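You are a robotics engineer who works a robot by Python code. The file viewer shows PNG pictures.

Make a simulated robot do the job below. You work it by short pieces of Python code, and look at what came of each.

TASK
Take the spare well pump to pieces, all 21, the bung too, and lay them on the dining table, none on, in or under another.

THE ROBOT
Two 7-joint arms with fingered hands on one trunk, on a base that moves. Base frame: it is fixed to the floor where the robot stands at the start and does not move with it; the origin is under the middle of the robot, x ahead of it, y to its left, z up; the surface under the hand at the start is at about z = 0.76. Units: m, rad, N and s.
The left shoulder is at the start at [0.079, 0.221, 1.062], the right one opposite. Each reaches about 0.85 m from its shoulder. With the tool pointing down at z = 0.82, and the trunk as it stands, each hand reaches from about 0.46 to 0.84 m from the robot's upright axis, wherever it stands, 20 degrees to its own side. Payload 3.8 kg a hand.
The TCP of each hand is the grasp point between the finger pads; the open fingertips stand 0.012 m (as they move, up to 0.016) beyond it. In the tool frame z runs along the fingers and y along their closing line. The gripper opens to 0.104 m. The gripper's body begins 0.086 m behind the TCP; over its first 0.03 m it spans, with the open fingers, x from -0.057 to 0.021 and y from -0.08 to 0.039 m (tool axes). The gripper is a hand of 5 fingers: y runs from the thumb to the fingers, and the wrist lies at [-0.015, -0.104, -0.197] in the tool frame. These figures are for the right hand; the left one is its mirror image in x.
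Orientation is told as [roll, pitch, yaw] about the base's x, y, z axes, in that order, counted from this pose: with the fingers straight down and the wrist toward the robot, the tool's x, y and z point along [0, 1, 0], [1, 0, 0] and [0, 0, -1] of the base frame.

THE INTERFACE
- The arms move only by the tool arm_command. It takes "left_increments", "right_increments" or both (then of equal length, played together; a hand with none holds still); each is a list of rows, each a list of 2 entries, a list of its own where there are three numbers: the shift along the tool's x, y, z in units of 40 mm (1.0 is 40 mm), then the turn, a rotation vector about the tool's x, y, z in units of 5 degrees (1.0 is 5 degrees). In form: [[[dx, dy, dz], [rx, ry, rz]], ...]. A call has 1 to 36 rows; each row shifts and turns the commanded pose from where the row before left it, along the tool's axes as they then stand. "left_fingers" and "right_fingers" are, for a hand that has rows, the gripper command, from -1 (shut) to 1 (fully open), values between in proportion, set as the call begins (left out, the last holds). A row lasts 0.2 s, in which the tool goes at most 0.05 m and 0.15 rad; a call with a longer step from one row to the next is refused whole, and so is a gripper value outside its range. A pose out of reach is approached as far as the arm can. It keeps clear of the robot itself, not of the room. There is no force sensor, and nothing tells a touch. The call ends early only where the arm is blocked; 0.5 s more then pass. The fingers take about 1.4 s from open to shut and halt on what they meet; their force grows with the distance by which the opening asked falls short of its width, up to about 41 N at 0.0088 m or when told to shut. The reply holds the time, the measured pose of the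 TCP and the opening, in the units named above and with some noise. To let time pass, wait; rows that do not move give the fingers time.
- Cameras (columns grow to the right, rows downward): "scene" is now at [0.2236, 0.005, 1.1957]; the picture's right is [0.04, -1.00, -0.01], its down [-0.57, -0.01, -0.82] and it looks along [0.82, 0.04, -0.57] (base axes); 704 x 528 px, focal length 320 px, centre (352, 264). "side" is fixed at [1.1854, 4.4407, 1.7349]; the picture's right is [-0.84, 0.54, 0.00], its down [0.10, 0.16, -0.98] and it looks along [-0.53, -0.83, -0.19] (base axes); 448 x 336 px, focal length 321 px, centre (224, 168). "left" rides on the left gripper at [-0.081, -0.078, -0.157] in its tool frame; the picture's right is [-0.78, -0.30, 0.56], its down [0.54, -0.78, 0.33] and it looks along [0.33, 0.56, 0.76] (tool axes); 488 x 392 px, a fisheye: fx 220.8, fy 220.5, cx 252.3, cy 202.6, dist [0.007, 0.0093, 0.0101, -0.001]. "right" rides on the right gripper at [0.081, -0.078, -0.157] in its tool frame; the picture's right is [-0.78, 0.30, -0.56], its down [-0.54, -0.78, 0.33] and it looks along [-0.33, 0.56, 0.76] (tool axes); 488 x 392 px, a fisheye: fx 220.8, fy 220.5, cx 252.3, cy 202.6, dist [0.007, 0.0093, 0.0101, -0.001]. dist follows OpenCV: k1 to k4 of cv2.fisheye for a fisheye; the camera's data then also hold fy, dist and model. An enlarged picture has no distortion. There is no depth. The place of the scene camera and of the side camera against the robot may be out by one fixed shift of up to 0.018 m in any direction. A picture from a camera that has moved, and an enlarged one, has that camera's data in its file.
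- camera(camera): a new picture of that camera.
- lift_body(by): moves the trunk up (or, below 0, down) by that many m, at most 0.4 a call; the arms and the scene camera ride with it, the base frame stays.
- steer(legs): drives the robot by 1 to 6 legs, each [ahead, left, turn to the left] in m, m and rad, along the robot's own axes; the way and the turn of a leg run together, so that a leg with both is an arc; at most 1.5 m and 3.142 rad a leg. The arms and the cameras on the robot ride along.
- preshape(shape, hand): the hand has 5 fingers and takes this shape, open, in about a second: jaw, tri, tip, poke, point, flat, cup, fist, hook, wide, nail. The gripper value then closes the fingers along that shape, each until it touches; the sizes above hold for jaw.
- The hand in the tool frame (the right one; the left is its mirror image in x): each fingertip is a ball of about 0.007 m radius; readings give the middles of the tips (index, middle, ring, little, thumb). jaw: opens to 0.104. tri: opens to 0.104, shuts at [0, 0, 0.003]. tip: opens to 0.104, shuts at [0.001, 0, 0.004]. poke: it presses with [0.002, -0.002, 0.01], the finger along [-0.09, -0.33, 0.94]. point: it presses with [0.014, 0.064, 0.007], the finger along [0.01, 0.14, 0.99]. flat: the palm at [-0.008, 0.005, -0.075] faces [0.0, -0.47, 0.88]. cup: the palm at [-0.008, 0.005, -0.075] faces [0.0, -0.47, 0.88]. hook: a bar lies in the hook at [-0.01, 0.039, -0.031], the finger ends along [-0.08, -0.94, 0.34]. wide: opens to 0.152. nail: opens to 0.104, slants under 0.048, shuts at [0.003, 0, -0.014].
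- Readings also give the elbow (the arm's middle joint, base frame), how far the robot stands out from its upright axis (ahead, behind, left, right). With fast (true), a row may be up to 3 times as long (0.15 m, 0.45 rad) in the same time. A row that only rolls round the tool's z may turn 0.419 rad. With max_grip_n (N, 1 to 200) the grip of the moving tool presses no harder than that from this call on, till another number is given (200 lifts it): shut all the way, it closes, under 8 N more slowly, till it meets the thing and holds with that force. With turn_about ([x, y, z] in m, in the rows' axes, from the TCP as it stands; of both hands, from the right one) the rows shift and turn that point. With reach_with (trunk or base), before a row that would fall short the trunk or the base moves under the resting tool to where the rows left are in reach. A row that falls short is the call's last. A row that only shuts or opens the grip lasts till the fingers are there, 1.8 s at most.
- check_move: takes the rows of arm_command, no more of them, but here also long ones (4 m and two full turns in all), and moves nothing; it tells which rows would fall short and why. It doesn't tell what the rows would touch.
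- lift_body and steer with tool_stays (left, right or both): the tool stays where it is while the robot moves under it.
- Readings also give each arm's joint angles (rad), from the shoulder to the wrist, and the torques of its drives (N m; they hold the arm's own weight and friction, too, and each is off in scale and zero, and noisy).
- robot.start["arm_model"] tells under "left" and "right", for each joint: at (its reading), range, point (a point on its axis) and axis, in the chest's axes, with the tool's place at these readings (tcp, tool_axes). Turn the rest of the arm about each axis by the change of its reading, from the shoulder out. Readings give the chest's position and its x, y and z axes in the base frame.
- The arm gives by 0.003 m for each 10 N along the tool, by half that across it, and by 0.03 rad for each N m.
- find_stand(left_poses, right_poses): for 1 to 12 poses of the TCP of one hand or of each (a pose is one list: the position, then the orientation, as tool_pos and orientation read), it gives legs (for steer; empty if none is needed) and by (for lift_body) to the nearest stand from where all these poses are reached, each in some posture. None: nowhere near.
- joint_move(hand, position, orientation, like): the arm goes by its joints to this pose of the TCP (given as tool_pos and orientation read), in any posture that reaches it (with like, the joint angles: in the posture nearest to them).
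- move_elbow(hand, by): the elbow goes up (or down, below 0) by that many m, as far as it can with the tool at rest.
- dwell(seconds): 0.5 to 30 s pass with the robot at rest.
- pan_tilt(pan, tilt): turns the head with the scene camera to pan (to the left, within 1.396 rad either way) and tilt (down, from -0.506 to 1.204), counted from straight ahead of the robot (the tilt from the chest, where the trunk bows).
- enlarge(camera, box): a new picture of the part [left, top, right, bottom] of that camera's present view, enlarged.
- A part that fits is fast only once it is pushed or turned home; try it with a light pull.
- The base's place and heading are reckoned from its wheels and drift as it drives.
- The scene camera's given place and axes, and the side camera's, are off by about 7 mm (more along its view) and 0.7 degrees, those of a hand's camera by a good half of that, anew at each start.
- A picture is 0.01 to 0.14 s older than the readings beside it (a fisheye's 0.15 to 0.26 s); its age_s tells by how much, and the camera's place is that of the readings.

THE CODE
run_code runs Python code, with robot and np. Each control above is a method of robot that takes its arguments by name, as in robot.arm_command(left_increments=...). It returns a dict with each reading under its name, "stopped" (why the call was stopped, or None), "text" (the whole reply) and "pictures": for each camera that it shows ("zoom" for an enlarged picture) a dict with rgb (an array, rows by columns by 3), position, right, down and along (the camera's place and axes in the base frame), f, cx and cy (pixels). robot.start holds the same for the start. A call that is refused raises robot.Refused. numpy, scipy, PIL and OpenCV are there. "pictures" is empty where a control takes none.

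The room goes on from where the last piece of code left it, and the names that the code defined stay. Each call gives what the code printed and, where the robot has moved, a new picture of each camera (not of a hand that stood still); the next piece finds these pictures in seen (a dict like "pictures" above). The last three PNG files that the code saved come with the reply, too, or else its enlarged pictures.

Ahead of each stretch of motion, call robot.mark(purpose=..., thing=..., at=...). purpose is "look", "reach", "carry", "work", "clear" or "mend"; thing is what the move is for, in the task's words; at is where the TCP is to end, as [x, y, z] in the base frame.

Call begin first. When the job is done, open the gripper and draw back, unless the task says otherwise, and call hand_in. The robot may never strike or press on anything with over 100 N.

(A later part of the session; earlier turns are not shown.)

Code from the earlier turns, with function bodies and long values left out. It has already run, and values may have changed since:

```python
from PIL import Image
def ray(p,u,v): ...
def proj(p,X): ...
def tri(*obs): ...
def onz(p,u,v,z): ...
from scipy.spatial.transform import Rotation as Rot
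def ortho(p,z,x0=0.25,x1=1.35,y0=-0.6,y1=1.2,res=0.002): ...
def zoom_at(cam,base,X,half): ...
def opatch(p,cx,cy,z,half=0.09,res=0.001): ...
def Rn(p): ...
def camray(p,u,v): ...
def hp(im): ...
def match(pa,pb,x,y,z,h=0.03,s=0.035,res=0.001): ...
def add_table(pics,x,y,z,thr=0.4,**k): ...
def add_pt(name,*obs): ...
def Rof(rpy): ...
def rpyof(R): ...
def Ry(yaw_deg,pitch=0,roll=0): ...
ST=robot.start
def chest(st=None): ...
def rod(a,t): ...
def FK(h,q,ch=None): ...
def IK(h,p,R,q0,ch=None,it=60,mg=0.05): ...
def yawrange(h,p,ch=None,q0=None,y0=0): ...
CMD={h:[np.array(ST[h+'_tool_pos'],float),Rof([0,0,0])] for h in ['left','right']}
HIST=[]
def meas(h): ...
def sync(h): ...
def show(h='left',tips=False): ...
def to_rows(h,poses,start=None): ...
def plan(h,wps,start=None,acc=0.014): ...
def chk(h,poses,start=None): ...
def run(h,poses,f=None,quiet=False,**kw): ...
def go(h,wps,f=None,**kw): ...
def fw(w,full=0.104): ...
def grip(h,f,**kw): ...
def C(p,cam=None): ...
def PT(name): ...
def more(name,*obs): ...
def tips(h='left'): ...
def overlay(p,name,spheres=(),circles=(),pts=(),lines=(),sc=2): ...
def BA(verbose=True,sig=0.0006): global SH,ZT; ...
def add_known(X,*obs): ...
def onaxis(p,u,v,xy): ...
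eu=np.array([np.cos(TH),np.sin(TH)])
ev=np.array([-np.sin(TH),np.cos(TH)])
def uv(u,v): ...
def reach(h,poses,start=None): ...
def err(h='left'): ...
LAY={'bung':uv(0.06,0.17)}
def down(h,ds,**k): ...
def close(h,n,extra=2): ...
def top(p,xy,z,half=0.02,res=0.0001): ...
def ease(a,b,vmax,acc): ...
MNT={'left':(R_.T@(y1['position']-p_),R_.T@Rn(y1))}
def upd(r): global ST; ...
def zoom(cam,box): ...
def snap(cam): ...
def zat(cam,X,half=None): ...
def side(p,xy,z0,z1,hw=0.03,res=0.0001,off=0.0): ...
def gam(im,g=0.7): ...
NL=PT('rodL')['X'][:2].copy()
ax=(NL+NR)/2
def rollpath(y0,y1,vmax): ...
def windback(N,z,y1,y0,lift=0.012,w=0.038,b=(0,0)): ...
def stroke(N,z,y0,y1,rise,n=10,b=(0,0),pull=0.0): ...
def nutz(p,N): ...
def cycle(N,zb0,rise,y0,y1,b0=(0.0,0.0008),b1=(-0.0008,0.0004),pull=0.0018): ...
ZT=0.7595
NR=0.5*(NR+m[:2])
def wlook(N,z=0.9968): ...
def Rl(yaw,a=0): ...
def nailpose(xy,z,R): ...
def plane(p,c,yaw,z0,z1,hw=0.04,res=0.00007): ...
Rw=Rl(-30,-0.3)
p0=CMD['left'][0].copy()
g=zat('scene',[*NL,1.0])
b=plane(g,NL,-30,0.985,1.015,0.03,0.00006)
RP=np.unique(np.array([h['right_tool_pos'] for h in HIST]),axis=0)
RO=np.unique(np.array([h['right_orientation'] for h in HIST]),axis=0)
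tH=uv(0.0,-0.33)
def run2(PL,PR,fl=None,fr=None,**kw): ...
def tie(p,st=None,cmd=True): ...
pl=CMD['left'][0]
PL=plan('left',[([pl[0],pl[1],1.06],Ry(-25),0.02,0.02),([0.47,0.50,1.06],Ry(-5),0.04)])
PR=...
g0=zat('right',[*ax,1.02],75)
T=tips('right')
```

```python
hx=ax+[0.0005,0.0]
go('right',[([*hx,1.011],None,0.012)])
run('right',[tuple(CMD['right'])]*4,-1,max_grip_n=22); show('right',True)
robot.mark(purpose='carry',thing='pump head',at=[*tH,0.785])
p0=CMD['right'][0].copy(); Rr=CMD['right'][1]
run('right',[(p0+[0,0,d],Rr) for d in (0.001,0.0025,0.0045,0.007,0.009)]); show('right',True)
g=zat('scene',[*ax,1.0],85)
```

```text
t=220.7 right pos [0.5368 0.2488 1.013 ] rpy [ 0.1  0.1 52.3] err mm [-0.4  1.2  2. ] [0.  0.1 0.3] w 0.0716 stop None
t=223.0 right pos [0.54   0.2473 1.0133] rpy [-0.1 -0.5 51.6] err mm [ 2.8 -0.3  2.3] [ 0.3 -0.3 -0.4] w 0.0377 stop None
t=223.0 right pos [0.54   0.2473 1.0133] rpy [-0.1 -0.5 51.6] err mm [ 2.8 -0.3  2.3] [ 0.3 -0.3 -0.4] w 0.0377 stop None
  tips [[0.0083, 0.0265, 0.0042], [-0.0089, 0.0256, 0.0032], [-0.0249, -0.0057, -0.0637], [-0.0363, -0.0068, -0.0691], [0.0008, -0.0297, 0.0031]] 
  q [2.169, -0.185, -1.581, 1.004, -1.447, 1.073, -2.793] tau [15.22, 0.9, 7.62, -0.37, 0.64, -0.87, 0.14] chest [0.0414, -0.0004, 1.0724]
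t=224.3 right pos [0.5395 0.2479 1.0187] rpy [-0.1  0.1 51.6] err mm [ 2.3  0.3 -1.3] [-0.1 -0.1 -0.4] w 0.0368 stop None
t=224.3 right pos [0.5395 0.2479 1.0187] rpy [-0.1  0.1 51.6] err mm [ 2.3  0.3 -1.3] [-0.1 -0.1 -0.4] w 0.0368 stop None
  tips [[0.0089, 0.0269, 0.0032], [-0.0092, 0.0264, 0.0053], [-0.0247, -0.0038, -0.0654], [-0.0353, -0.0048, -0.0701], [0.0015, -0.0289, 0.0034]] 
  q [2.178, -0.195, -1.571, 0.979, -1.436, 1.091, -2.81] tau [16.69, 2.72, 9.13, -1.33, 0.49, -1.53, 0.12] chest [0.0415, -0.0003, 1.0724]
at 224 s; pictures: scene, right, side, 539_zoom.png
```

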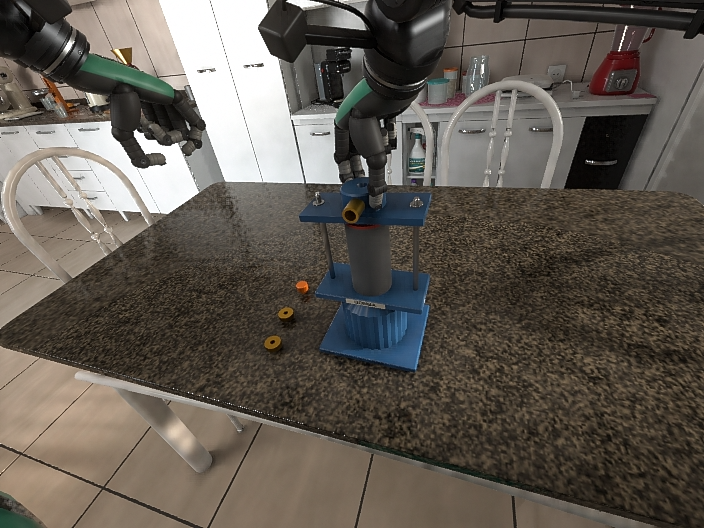

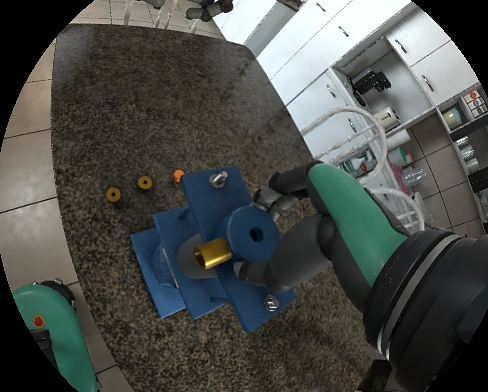

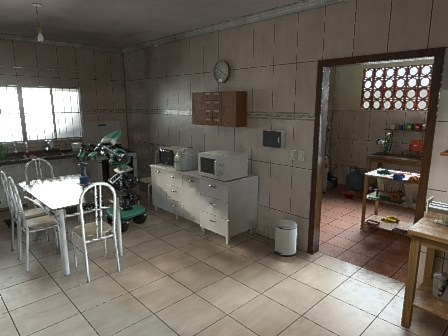

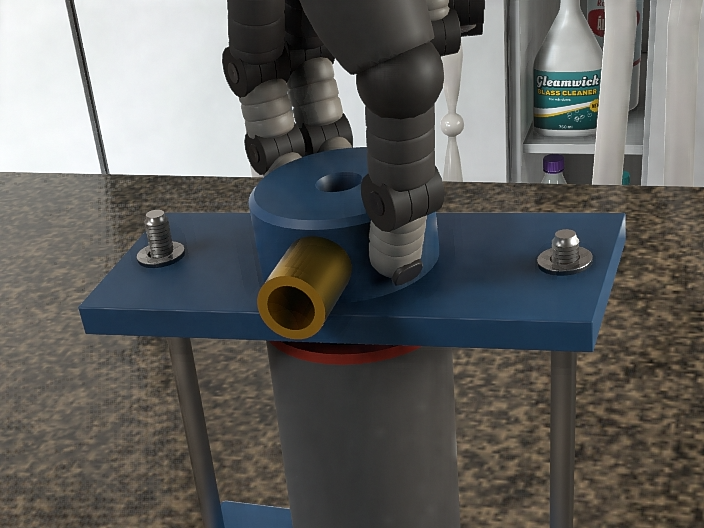

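```python
p0=CMD['right'][0].copy(); u3=np.array([*eu,0]); v3=np.array([*ev,0])
def tilt(R,au,av=0): return Rot.from_rotvec(np.radians(au)*u3+np.radians(av)*v3).as_matrix()@R
ds=(0.002,0.005,0.009,0.013,0.017,0.021,0.025,0.030,0.036,0.040)
run('right',[(p0+[0.0015*min(1,d/0.009),0,d],tilt(Rr,1.5*min(1,d/0.009))) for d in ds]); show('right',True)
g=zat('scene',[*ax,1.02],85); g1=zat('left',[*ax,1.02],45)
```

```text
t=227.5 right pos [0.5392 0.2471 1.0608] rpy [ 1.1 -0.9 51.9] err mm [ 0.5 -0.5  0.8] [-0.1  0.  -0.1] w 0.0361 stop None
t=227.5 right pos [0.5392 0.2471 1.0608] rpy [ 1.1 -0.9 51.9] err mm [ 0.5 -0.5  0.8] [-0.1  0.  -0.1] w 0.0361 stop None
  tips [[0.0089, 0.0269, 0.0032], [-0.0083, 0.0266, 0.0051], [-0.0247, -0.0038, -0.0654], [-0.0353, -0.0048, -0.0701], [0.0015, -0.0289, 0.0034]] 
  q [2.222, -0.213, -1.51, 0.901, -1.396, 1.147, -2.859] tau [16.8, 4.03, 7.91, -2.14, 0.02, -1.28, 0.1] chest [0.0411, -0.0001, 1.0724]
at 228 s; pictures: scene, right, side, 543_zoom.png, 545_zoom.png
```

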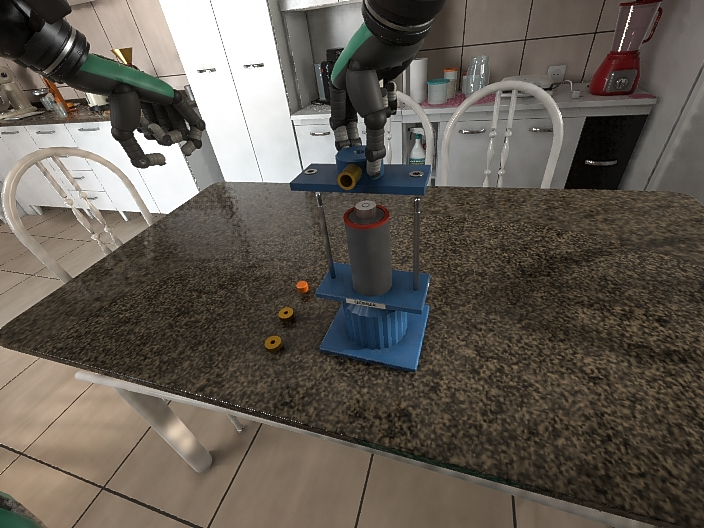

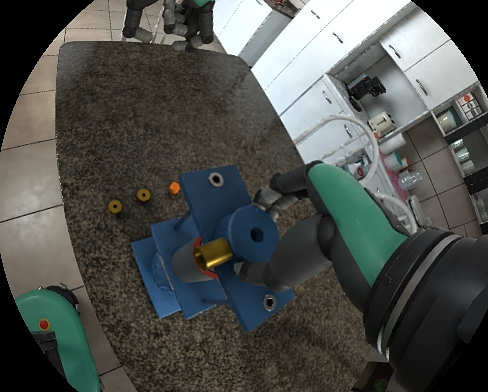

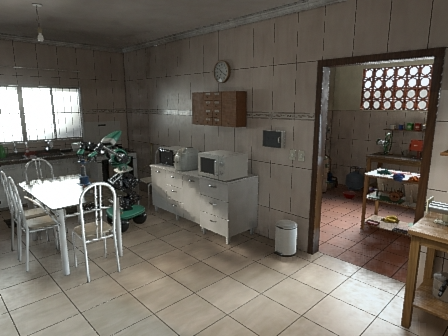

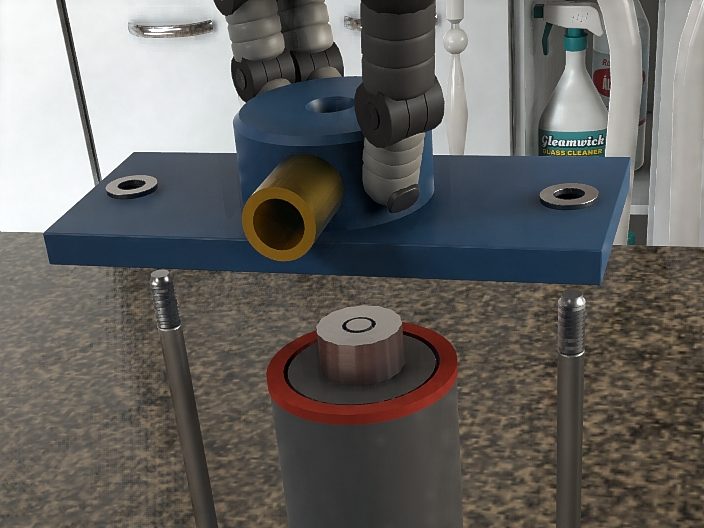

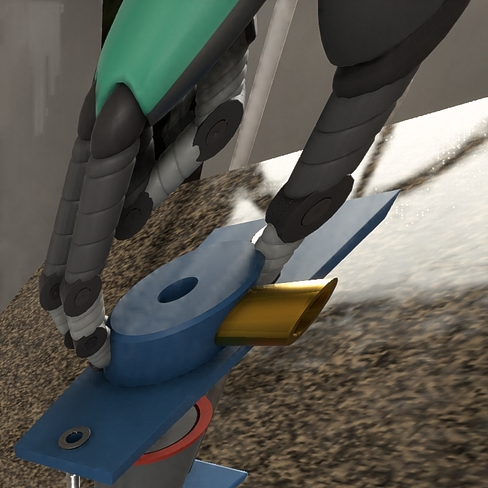

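```python
gH=g; g0=zat('right',[*ax,1.045],85)
Image.fromarray(g0['rgb']).resize((976,976),Image.LANCZOS).save('a.png')
```

```text
at 228 s; pictures: a.png
```

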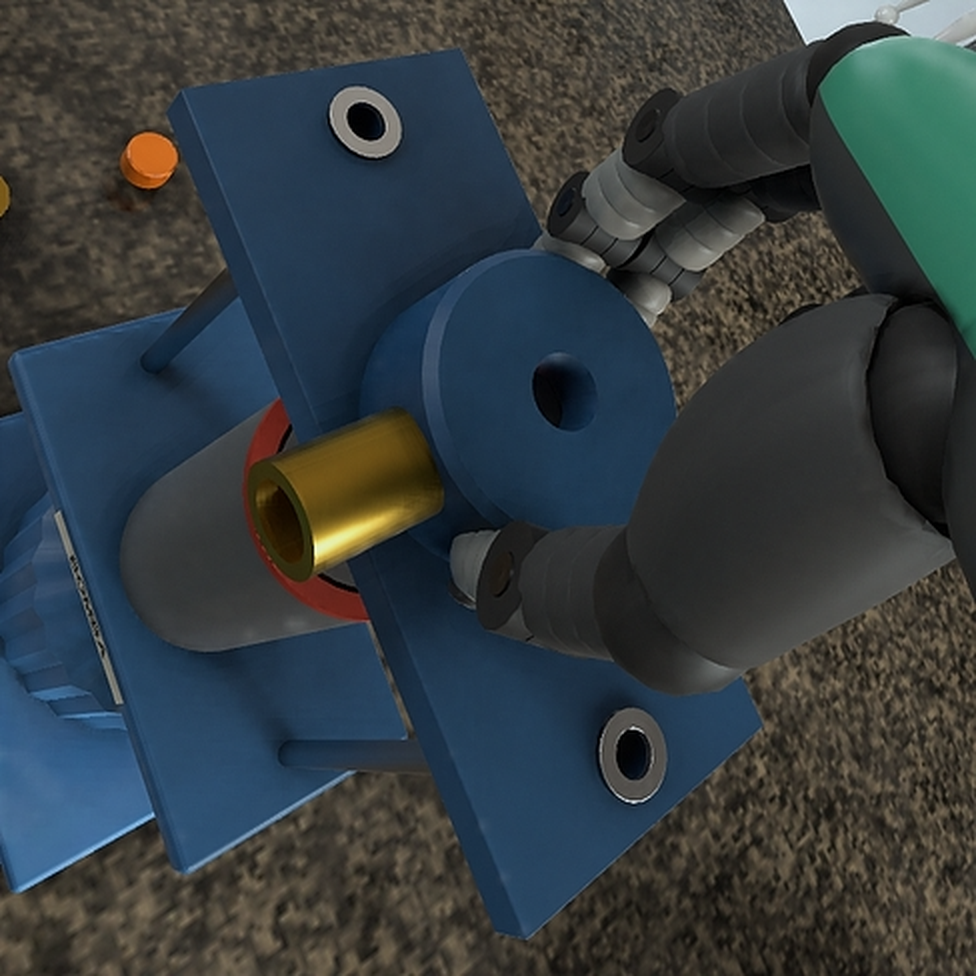

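```python
cor=dict(FL=((44,234),(185,88)),BL=((134,152),(462,48)),FR=((602,254),(527,938)),BR=((630,157),(762,724)),wL=((132,184),(366,122)),wR=((570,194),(633,755)),hole=((331,104),(565,391)))
X={}
for k,(a,b) in cor.items(): X[k],e=tri((C(gH),*a),(C(g0),b[0]/2,b[1]/2)); print(k,X[k],e)
A=np.array([X[k] for k in ('FL','BL','FR','BR')]); c=A.mean(0); n=np.linalg.svd(A-c)[2][2]; n*=np.sign(n[2]); print(c,n,'TCP',CMD['right'][0], 'yaw',np.degrees(np.arctan2(*(X['wL']-X['wR'])[[1,0]]))-90)
print('plate bottom',onaxis(gH,600,285,X['FR'][:2]),onaxis(gH,50,264,X['FL'][:2]))
```

```text
FL [0.4895 0.3244 1.0418] [0.0003, 0.0003]
BL [0.5565 0.3371 1.0405] [0.0001, 0.0001]
FR [0.5192 0.1648 1.0409] [0.0005, 0.0005]
BR [0.5859 0.178  1.0402] [0.0003, 0.0003]
wL [0.5253 0.3165 1.0436] [0.0003, 0.0003]
wR [0.5495 0.184  1.0428] [0.0002, 0.0002]
hole [0.5383 0.251  1.0676] [0.0001, 0.0001]
[0.537775 0.251075 1.04085 ] [ 1.51497901e-02 -9.58641341e-04  9.99884776e-01] TCP [0.53870119 0.24764238 1.06      ] yaw 10.350503498358108
plate bottom [0.519  0.1655 1.0318] [0.4895 0.3244 1.0323]
at 228 s; pictures: none, as the robot has not moved
```

```python
LAY['head']=tH
Rh=Rot.from_rotvec([0,-0.012,0]).as_matrix()@CMD['right'][1]
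Rh=Rot.from_rotvec([0,0,np.radians(0)]).as_matrix()@Rh
P=plan('right',[([*tH,1.062],Rh,0.036,0.09),([*tH,0.81],None,0.036,0),([*tH,0.7872],None,0.006)],acc=0.01); print(len(P),chk('right',P)[:200])
run('right',P); show('right',True)
g=zat('scene',[*tH,0.78],85); g0=zat('right',[*tH,0.775],85)
```

```text
22 right hand would fall short: row 9, 10, 11 (row 9: joint 7 at its end (1 is at the shoulder); short by 0.032 m and 0.0 rad; another posture of the arm reaches the last pose; with reach_with the robot 
t=229.7 right pos [0.5821 0.0187 1.0603] rpy [ 1.  -1.4 51.6] err mm [-14.7  95.5 273.1] [ 0.2  0.3 -0.4] w 0.0361 stop None
t=229.7 right pos [0.5821 0.0187 1.0603] rpy [ 1.  -1.4 51.6] err mm [-14.7  95.5 273.1] [ 0.2  0.3 -0.4] w 0.0361 stop None
  tips [[0.0076, 0.0269, 0.004], [-0.0081, 0.0266, 0.0044], [-0.0247, -0.0038, -0.0654], [-0.0353, -0.0048, -0.0701], [0.0028, -0.0301, 0.0029]] 
  q [1.944, 0.419, -1.162, 1.421, -1.592, 1.374, -3.009] tau [17.96, -0.55, 9.16, 0.46, 0.05, -1.28, 0.11] chest [0.043, 0.0002, 1.07]
at 230 s; pictures: scene, right, side, 552_zoom.png, 554_zoom.png
```

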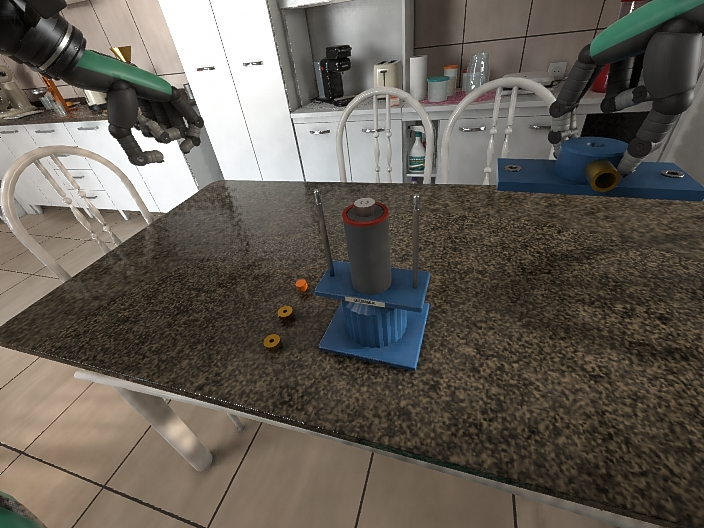

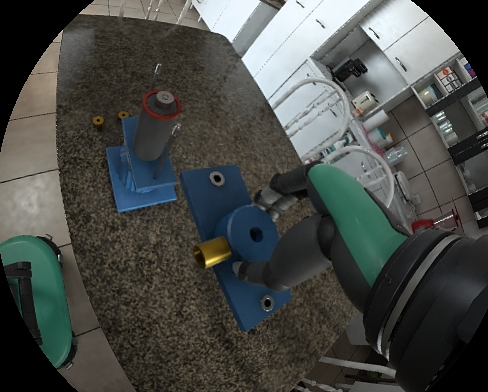

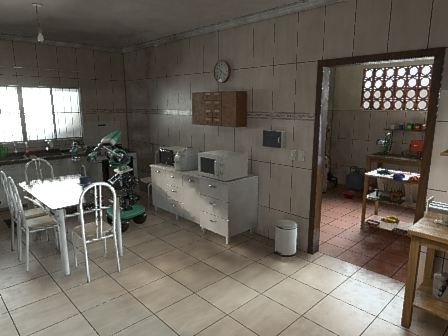

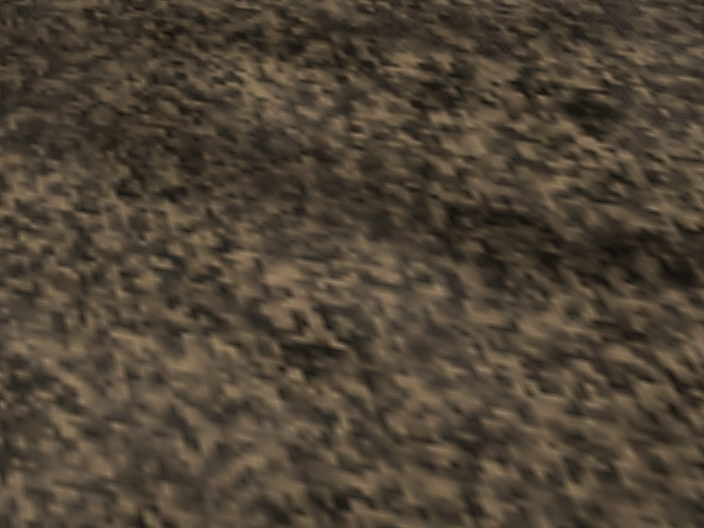

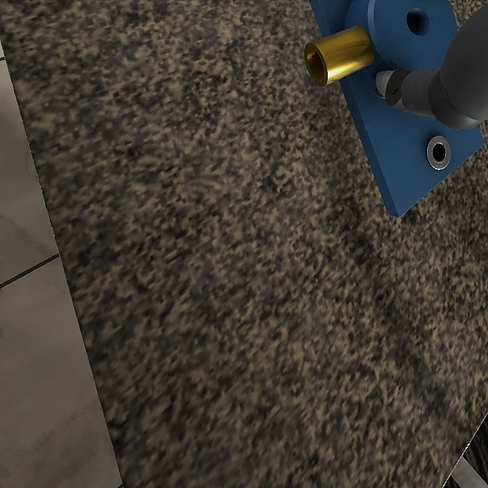

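```python
print(ST['text'][:400])
sync('right')
def run(h,poses,f=None,quiet=False,check=True,**kw):
    if check and len(poses)>1:
        Q=poses if len(poses)<=36 else poses[1::2][:35]+[poses[-1]]
        t=chk(h,Q)
        if not t.startswith('every row'): raise RuntimeError('not moved: '+t[:400])
    for i in range(0,len(poses),36):
        ch=poses[i:i+36]; a={h+'_increments':to_rows(h,ch)}
        if f is not None and i==0: a[h+'_fingers']=float(f)
        r=upd(robot.arm_command(**a,**kw))
        CMD[h]=[np.array(ch[-1][0],float),ch[-1][1]]
        if r['stopped'] or np.linalg.norm(err(h))>0.008:
            print('STOPPED/SHORT',r['text'][:500]); show(h); sync(h); raise RuntimeError('stopped')
    if not quiet: show(h)
    return r
Rh2=Rot.from_rotvec([0,0,np.radians(-20)]).as_matrix()@Rh
P=plan('right',[([*tH,1.03],Rh2,0.036,0.05),([*tH,0.81],None,0.036,0),([*tH,0.793],None,0.008)],acc=0.01); print(len(P))
run('right',P); show('right',True)
g=zat('scene',[*tH,0.78],85); g0=zat('right',[*tH,0.775],85)
```

```text
time: 229.7
left_tool_pos: [0.4693, 0.4974, 1.0607]
left_orientation: [0.0, 0.002, -0.081]
left_gripper_width: 0.0267
left_shape: nail
left_fingertips: [[-0.0023, 0.0199, -0.0139], [0.0088, -0.0037, -0.0474], [0.0253, -0.0079, -0.0555], [0.0359, -0.008, -0.0615], [-0.0019, -0.0215, -0.0155]]
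left_joint angles: [-0.391, 1.529, 1.257, 1.681, 1.604, -1.543, 0.002]
left_joint torques: [7.94, 10.26, 8.
14
t=232.9 right pos [ 0.595  -0.077   0.7945] rpy [ 0.3 -1.4 32.3] err mm [-1.8 -0.2  1.5] [-0.2 -0.1  0.3] w 0.0361 stop None
t=232.9 right pos [ 0.595  -0.077   0.7945] rpy [ 0.3 -1.4 32.3] err mm [-1.8 -0.2  1.5] [-0.2 -0.1  0.3] w 0.0361 stop None
  tips [[0.0076, 0.0269, 0.004], [-0.0081, 0.0266, 0.0044], [-0.0247, -0.0038, -0.0654], [-0.0353, -0.0048, -0.0701], [0.0011, -0.0294, 0.0035]] 
  q [1.51, 0.768, -1.391, 1.754, -2.089, 0.962, -2.644] tau [15.83, 0.82, 10.56, 2.94, -0.27, -1.28, 0.13] chest [0.0418, -0.0005, 1.0703]
at 233 s; pictures: scene, right, side, 559_zoom.png, 561_zoom.png
```

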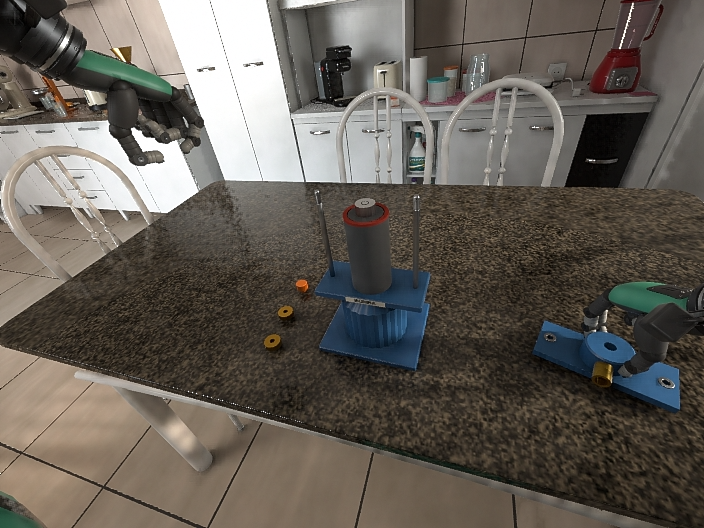

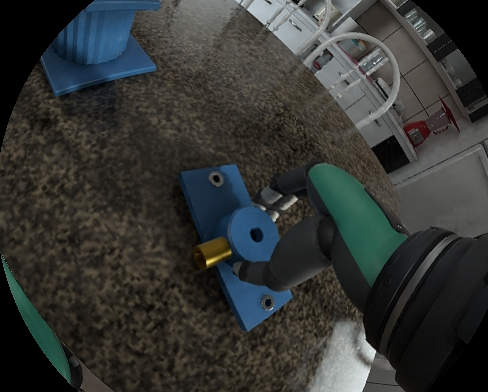

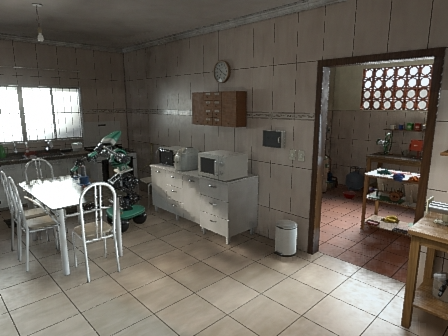

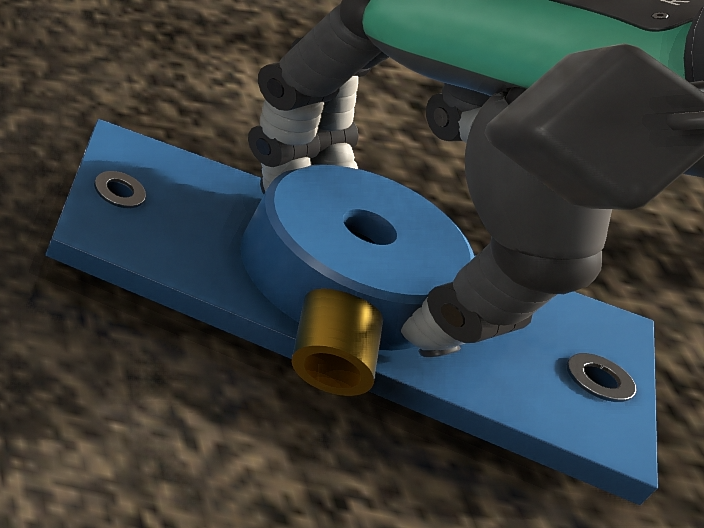

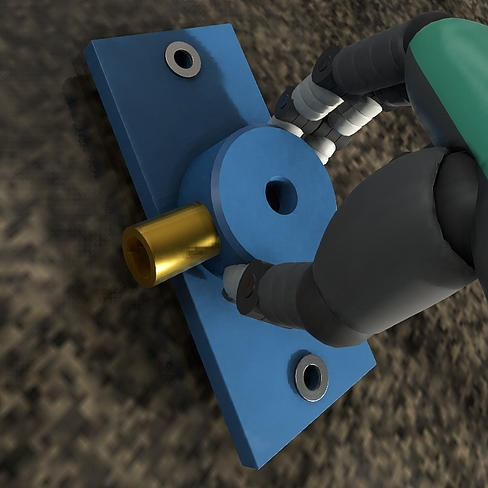

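```python
down('right',[0.0025,0.002,0.0015,0.001]); show('right',True)
robot.mark(purpose='clear',thing='pump head',at=[*tH,0.84])
grip('right',fw(0.07))
hy=np.radians(-9.7); hv=np.array([-np.sin(hy),np.cos(hy)]); hu=np.array([np.cos(hy),np.sin(hy)])
w1=tH+0.066*hv
go('right',[([*tH,0.835],None,0.02,0.015),([*w1,0.835],Ry(10),0.03)])
robot.mark(purpose='reach',thing='left washer',at=[*w1,0.78])
upd(robot.pan_tilt(pan=0.15,tilt=0.5))
upd(robot.preshape(shape='poke',hand='right')); show('right',True)
g=zat('scene',[*tH,0.79],85); g0=zat('right',[*w1,0.775],60)
```

```text
t=233.9 right pos [ 0.5946 -0.0762  0.7865] rpy [ 0.3 -1.4 32.3] err mm [-2.2  0.6  0.5] [-0.2 -0.1  0.3] w 0.0361 stop None
t=233.9 right pos [ 0.5946 -0.0762  0.7865] rpy [ 0.3 -1.4 32.3] err mm [-2.2  0.6  0.5] [-0.2 -0.1  0.3] w 0.0361 stop None
  tips [[0.0076, 0.0269, 0.004], [-0.0081, 0.0266, 0.0044], [-0.0247, -0.0038, -0.0654], [-0.0353, -0.0048, -0.0701], [0.0014, -0.0302, 0.0039]] 
  q [1.497, 0.764, -1.396, 1.747, -2.101, 0.949, -2.642] tau [15.94, 0.05, 10.31, 2.78, -0.29, -1.2, 0.17] chest [0.0417, -0.0004, 1.0703]
t=235.6 right pos [ 0.5939 -0.0764  0.7869] rpy [ 0.4 -1.4 32.3] err mm [-2.9  0.4  0.9] [-0.2 -0.1  0.3] w 0.0728 stop None
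t=237.3 right pos [ 0.6058 -0.0118  0.8379] rpy [ 0.1 -0.3 10.1] err mm [-2.2 -0.   2.9] [ 0.2 -0.3  0.1] w 0.0727 stop None
t=240.1 right pos [ 0.6063 -0.0112  0.839 ] rpy [ 0.1 -0.5 10.3] err mm [-1.7  0.6  4. ] [ 0.2 -0.4  0.3] w 0.0 stop None
  tips [[0.0013, 0.0052, 0.0039], [-0.0097, -0.0039, -0.042], [-0.0254, -0.0066, -0.0522], [-0.037, -0.0096, -0.0566], [0.0095, 0.0014, -0.0392]] 
  q [1.609, 0.49, -1.398, 1.674, -2.297, 1.302, -2.11] tau [15.49, -0.21, 8.41, 1.86, -0.52, -0.48, 0.04] chest [0.0413, -0.0004, 1.0703]
at 240 s; pictures: scene, right, side, 571_zoom.png, 573_zoom.png
```

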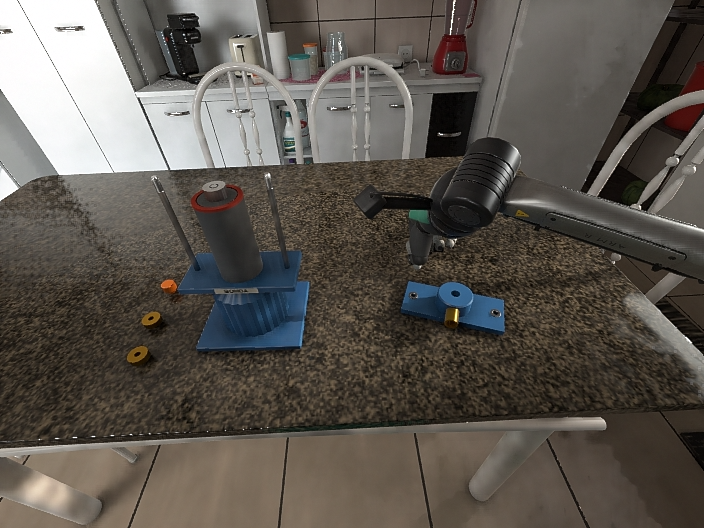

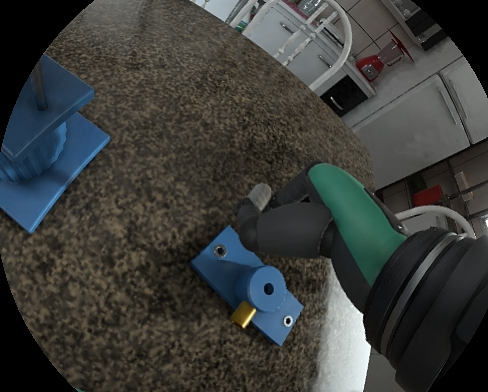

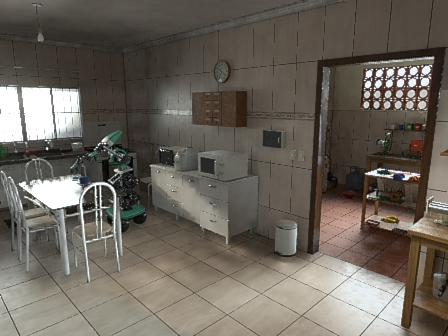

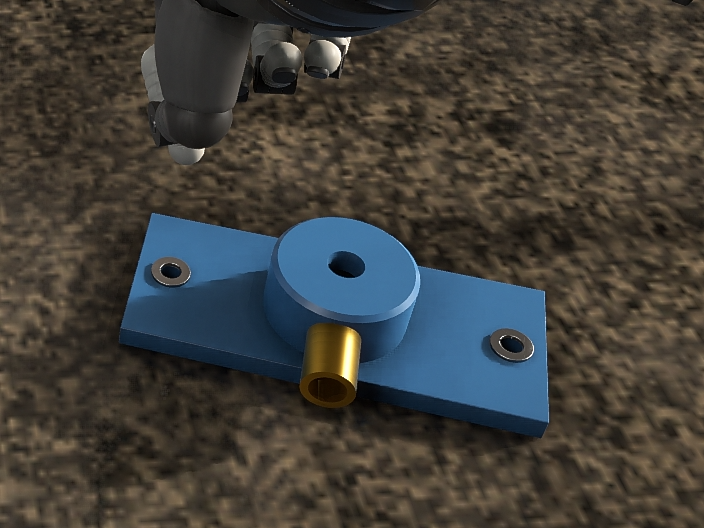

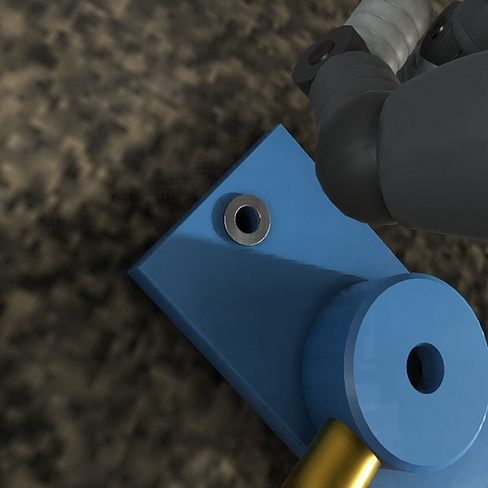

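```python
CMD['right'][0]=CMD['right'][0]+[-0.002,0.0002,0.003]; CMD['right'][1]=Rot.from_rotvec(np.radians([0.1,-0.3,0.2])).as_matrix()@CMD['right'][1]
g0=zat('right',[*w1,0.775],60)
ZP=ZT+0.009
for nm,a,b in [('w1',(171,271),(247,219)),('FL',(120,329),(136,272)),('BL',(152,213),(283,123)),('hole',(347,264),(425,368))]:
    print(nm,tri((C(g),*a),(C(g0),*b)),onz(C(g),*a,ZP+(0.0016 if nm=='w1' else 0.027 if nm=='hole' else 0)),onz(C(g0),*b,ZP+(0.0016 if nm=='w1' else 0.027 if nm=='hole' else 0)))
print('w2',onz(C(g),512,345,ZP+0.0016),'FR',onz(C(g),549,422,ZP),'BR',onz(C(g),546,291,ZP))
```

```text
w1 (array([ 0.6103, -0.0102,  0.7634]), [0.0007, 0.0007]) [ 0.6036 -0.009   0.7701] [ 0.6077 -0.0089  0.7701]
FL (array([0.5754, 0.0099, 0.7638]), [0.0007, 0.0007]) [0.5711 0.0108 0.7685] [0.5743 0.0102 0.7685]
BL (array([ 0.6485, -0.0025,  0.7597]), [0.0014, 0.0014]) [ 6.385e-01 -7.000e-04  7.685e-01] [ 0.6442 -0.0016  0.7685]
hole (array([ 0.5965, -0.076 ,  0.7918]), [0.0011, 0.0011]) [ 0.5918 -0.0742  0.7955] [ 0.5957 -0.0748  0.7955]
w2 [ 0.5804 -0.1401  0.7701] FR [ 0.5459 -0.1476  0.7685] BR [ 0.6125 -0.1593  0.7685]
at 240 s; pictures: 576_zoom.png
```

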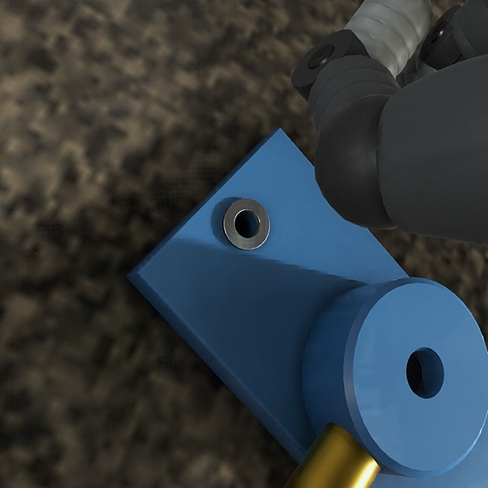

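```python
W1=onz(C(g0),246,223,ZP+0.0016); FL=onz(C(g0),135,276,ZP); BL=onz(C(g0),282,127,ZP); HC=onz(C(g0),425,373,ZP+0.027)
dsc=W1[:2]-onz(C(g),171,271,ZP+0.0016)[:2]; W2=onz(C(g),512,345,ZP+0.0016); W2[:2]+=dsc
print(W1,FL,BL,HC,W2,dsc)
hu=(BL-FL)[:2]/np.linalg.norm((BL-FL)[:2]); hv=np.array([-hu[1],hu[0]]); print(hu,'w1 to edge',(FL-W1)[:2]@hv)
Rp=Ry(-15); tipP=np.array([0.0013,0.004,0.0039])
def poke(xy,zb,R=None): R=Rp if R is None else R; return (np.array([xy[0],xy[1],zb+0.007])-R@tipP,R)
go('right',[(poke(W1,0.79)[0],Rp,0.03,0.008),(poke(W1,0.7745)[0],Rp,0.006)]); show('right',True)
g=zat('scene',[*W1[:2],0.78]); T=tips('right'); overlay(g,'a.png',[(T[0],0.007)],[(W1,0.008)],sc=1); print(T[0])
g0=zat('right',W1); overlay(g0,'b.png',[(T[0],0.007)],[(W1,0.008)],sc=1)
```

```text
[ 0.6065 -0.0094  0.7701] [0.5732 0.0098 0.7685] [ 0.6427 -0.0021  0.7685] [ 0.5945 -0.0755  0.7955] [ 0.5833 -0.1405  0.7701] [ 0.0029 -0.0004]
[ 0.98565598 -0.16876699] w1 to edge 0.013304653814370397
t=242.4 right pos [ 0.6019 -0.0104  0.7834] rpy [ -0.2   0.1 -15. ] err mm [-0.4 -0.8 -2. ] [-0.2  0.1 -0. ] w 0.0 stop None
t=242.4 right pos [ 0.6019 -0.0104  0.7834] rpy [ -0.2   0.1 -15. ] err mm [-0.4 -0.8 -2. ] [-0.2  0.1 -0. ] w 0.0 stop None
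  tips [[0.0025, 0.0016, 0.0031], [-0.0084, -0.0045, -0.0471], [-0.0253, -0.0073, -0.0545], [-0.0375, -0.0084, -0.0617], [0.0057, -0.0031, -0.0414]] 
  q [1.546, 0.351, -1.47, 1.576, -2.47, 1.517, -1.655] tau [15.75, -0.67, 8.14, 2.55, -0.55, -0.13, 0.03] chest [0.0413, -0.0004, 1.0703]
[ 0.60408752 -0.00840792  0.78029092]
at 242 s; pictures: scene, right, side, a.png, b.png
```

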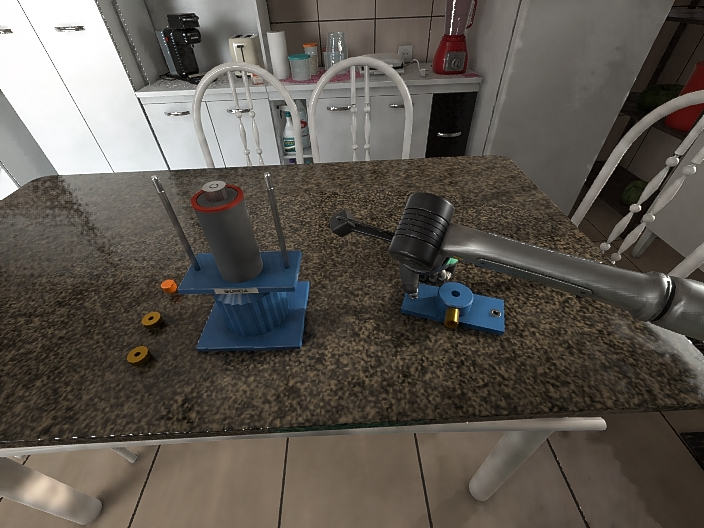

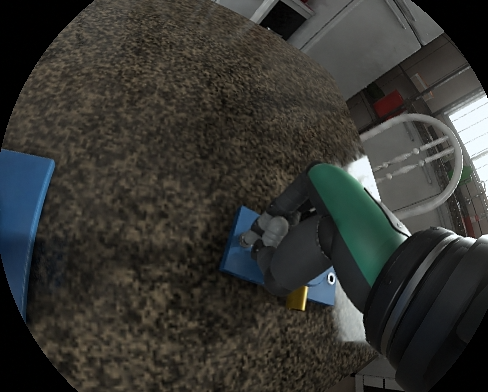

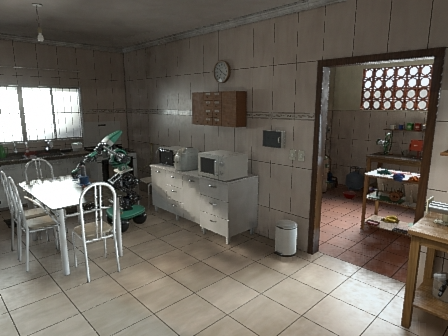

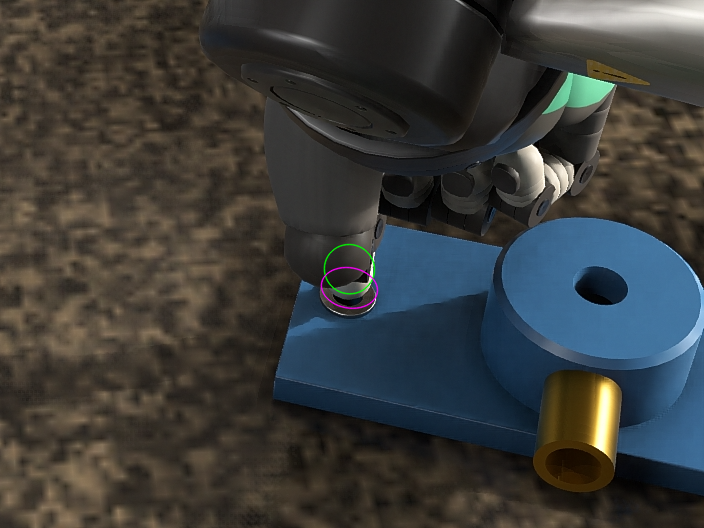

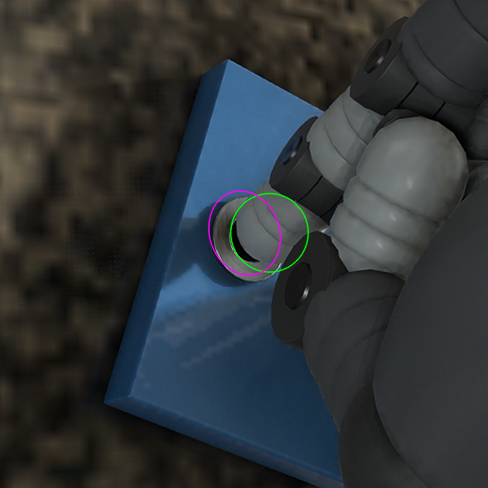

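```python
Wm=onz(C(g0),250,237,ZP+0.0016); print(Wm); W1=0.5*(W1+Wm); tipP=np.array([0.0023,0.002,0.0033])
LAY['washL']=W1[:2]+0.05*hv
robot.mark(purpose='carry',thing='left washer',at=[*LAY['washL'],0.77])
def slide(W,d,pts,R=None): return [poke(np.array(W[:2])+s*1e-3*d,z*1e-3,R) for s,z in pts]
run('right',slide(W1,hv,[(0,772),(0,770),(0,768.9),(0.8,768.7),(3,768.7),(6,768.7),(9,768.7),(11.5,768.7)])); show('right',True)
def wl2(W):
    g=zat('scene',W); g0=zat('right',W); T=tips('right')
    Image.fromarray(np.hstack([overlay(g,None,sc=2)[280:780,450:950],overlay(g0,None,[(T[0],0.007)],sc=2)[238:738,238:738]])).save('a.png'); return g,g0
g,g0=wl2(np.array([*(W1[:2]+0.012*hv),0.77]))
```

```text
[ 0.6059 -0.0105  0.7701]
t=244.4 right pos [ 0.6059 -0.0008  0.7825] rpy [  0.   -0.2 -15. ] err mm [ 0.3 -0.5  3.5] [-0.1 -0.2  0. ] w 0.0 stop None
t=244.4 right pos [ 0.6059 -0.0008  0.7825] rpy [  0.   -0.2 -15. ] err mm [ 0.3 -0.5  3.5] [-0.1 -0.2  0. ] w 0.0 stop None
  tips [[0.0025, 0.0016, 0.0031], [-0.0084, -0.0045, -0.0471], [-0.0253, -0.0073, -0.0545], [-0.0375, -0.0084, -0.0617], [0.0057, -0.0049, -0.0405]] 
  q [1.546, 0.318, -1.475, 1.536, -2.475, 1.508, -1.655] tau [13.05, -1.27, 5.93, 2.05, -0.13, -0.19, 0.09] chest [0.0403, -0.0003, 1.0705]
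at 245 s; pictures: scene, right, side, a.png
```

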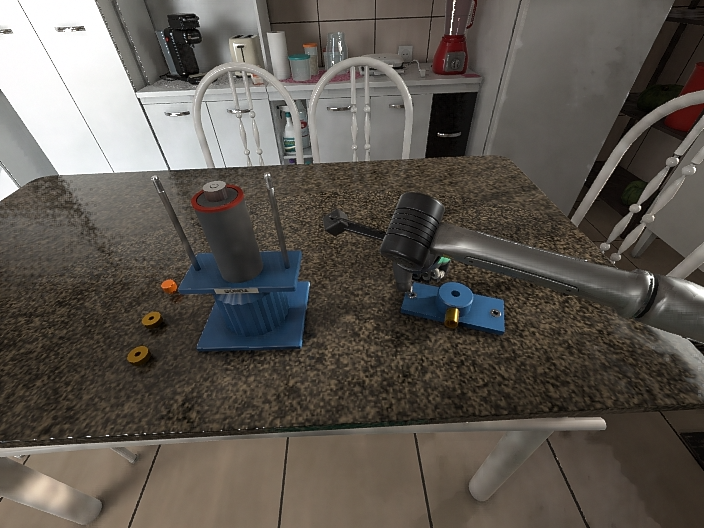

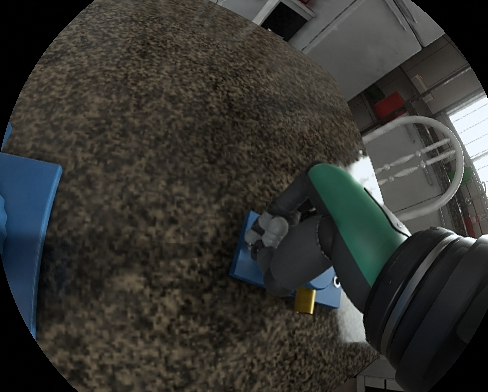

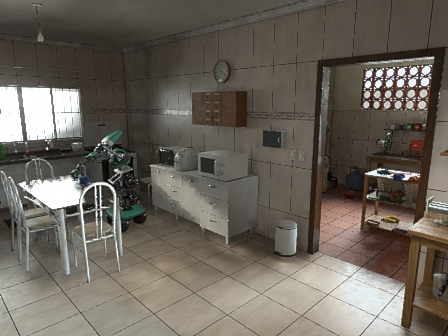

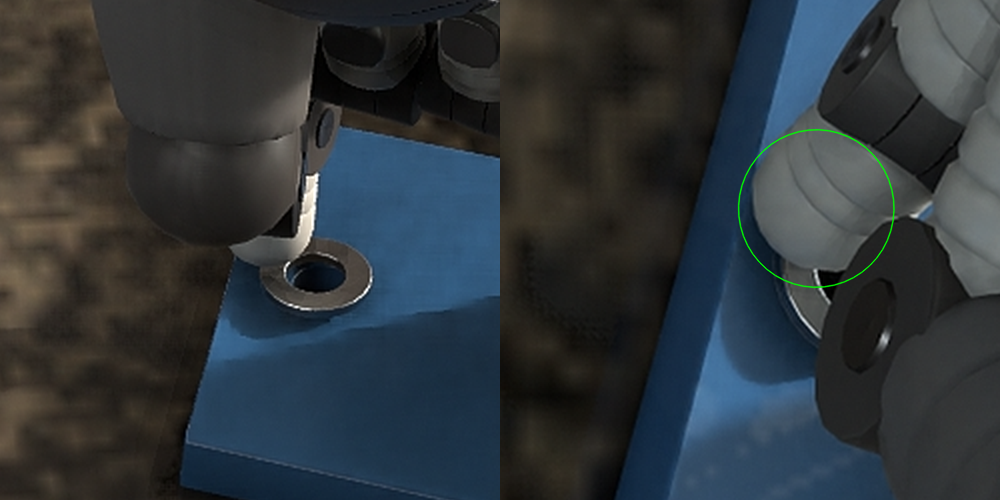

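```python
Wn=onz(C(g),767/2,555/2,ZP+0.0016); Wn[:2]+=dsc; print(Wn,'to front edge',(Wn-FL)[:2]@hu,'to end',(FL-Wn)[:2]@hv)
Rp=Ry(-10); edgeP=np.array([0.0017,0.0042,0.0121])
def nedge(xy,z,R=None): R=Rp if R is None else R; return (np.array([xy[0],xy[1],z])-R@edgeP,R)
LAY['washL']=Wn[:2]-0.046*hu
robot.mark(purpose='mend',thing='left washer',at=[*(Wn[:2]+0.013*hu),0.78])
p0=CMD['right'][0]; b=Wn[:2]+0.013*hu
run('right',[(p0+[0,0,0.004],CMD['right'][1]),nedge(0.5*(b+p0[:2])+0.004*hu,0.7735),nedge(b,0.773),nedge(b,0.770),nedge(b,0.7680)])
robot.mark(purpose='carry',thing='left washer',at=[*LAY['washL'],0.78])
run('right',[nedge(b-s*1e-3*hu,0.7678) for s in (2,5,9,14,19,23,25)]); show('right',True)
g,g0=wl2(np.array([*(Wn[:2]-0.02*hu),0.77]))
```

```text
[ 0.6072 -0.0076  0.7701] to front edge 0.03644884886120336 to end 0.011412336162817381
t=246.5 right pos [ 0.615  -0.01    0.7814] rpy [ -0.1   0.  -10.1] err mm [-0.6  0.7  1.3] [-0.1  0.  -0.1] w 0.0 stop None
t=248.4 right pos [ 0.5916 -0.0062  0.78  ] rpy [ -0.1   0.  -10.1] err mm [0.7 0.3 0.1] [-0.1  0.  -0.1] w 0.0 stop None
t=248.4 right pos [ 0.5916 -0.0062  0.78  ] rpy [ -0.1   0.  -10.1] err mm [0.7 0.3 0.1] [-0.1  0.  -0.1] w 0.0 stop None
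  tips [[0.002, 0.0014, 0.0033], [-0.0084, -0.0045, -0.0471], [-0.0253, -0.0073, -0.0545], [-0.0375, -0.0084, -0.0617], [0.0057, -0.0049, -0.0405]] 
  q [1.545, 0.382, -1.487, 1.632, -2.468, 1.475, -1.693] tau [13.52, -1.18, 7.04, 2.39, -0.15, -0.18, 0.01] chest [0.0415, 0.0002, 1.0695]
at 249 s; pictures: scene, right, side, a.png
```

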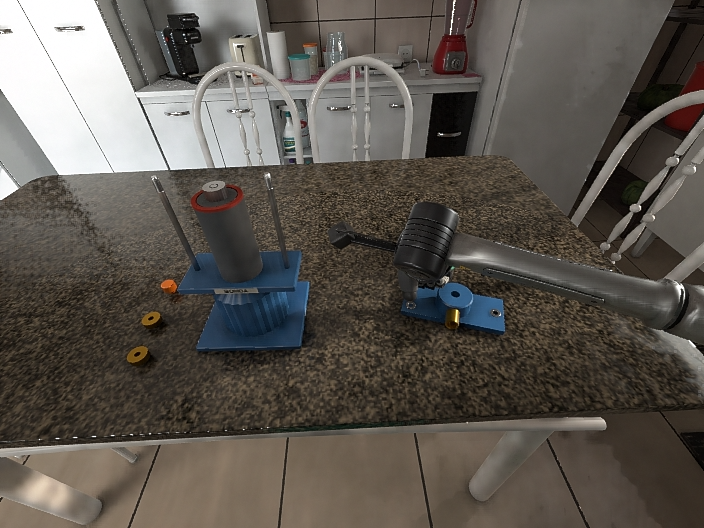

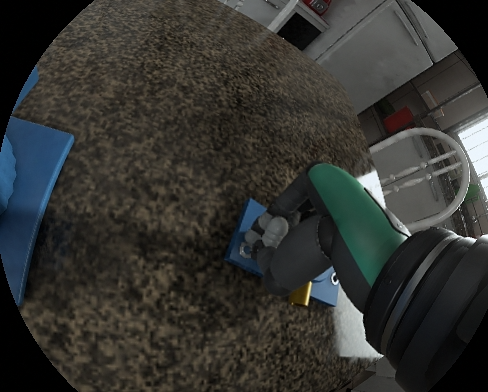

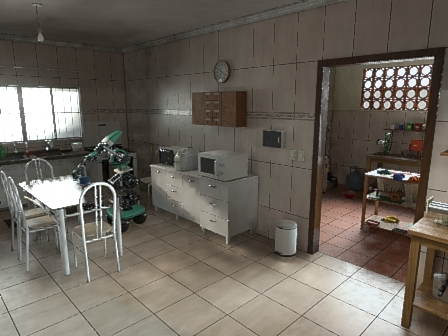

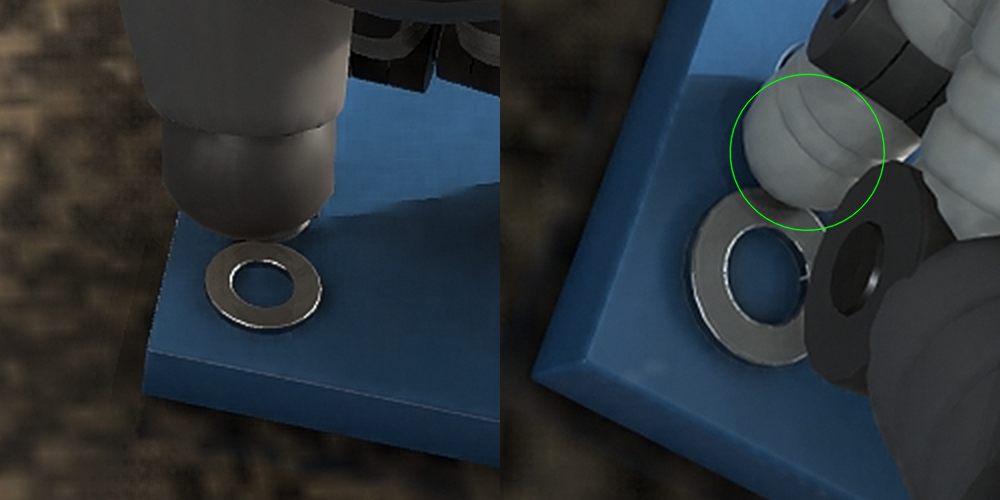

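```python
Wn2=onz(C(g),(264+450)/2,(285+280)/2,ZP+0.0016); Wn2[:2]+=dsc; print(Wn2,(Wn2-FL)[:2]@hu,(Wn2[:2]-b)@hv)
run('right',[nedge(b-s*1e-3*hu+min(1,(s-25)/8)*0.0015*hv,0.7678) for s in (28,33,40,47,52,55)]); show('right',True)
g,g0=wl2(np.array([*(Wn[:2]-0.046*hu),0.765]))
```

```text
[ 0.5835 -0.0055  0.7701] 0.0127343915587386 -0.001929900217517309
t=250.2 right pos [5.606e-01 3.000e-04 7.797e-01] rpy [ -0.1   0.  -10.1] err mm [-1.   0.3 -0.2] [-0.1  0.  -0.1] w 0.0 stop None
t=250.2 right pos [5.606e-01 3.000e-04 7.797e-01] rpy [ -0.1   0.  -10.1] err mm [-1.   0.3 -0.2] [-0.1  0.  -0.1] w 0.0 stop None
  tips [[0.0032, -0.0026, 0.0022], [-0.0084, -0.0045, -0.0471], [-0.0253, -0.0073, -0.0545], [-0.0375, -0.0084, -0.0617], [0.0057, -0.0049, -0.0405]] 
  q [1.534, 0.401, -1.501, 1.744, -2.482, 1.536, -1.623] tau [12.99, -1.18, 6.95, 1.94, -0.39, -0.08, 0.04] chest [0.0411, 0.0002, 1.0695]
at 250 s; pictures: scene, right, side, a.png
```

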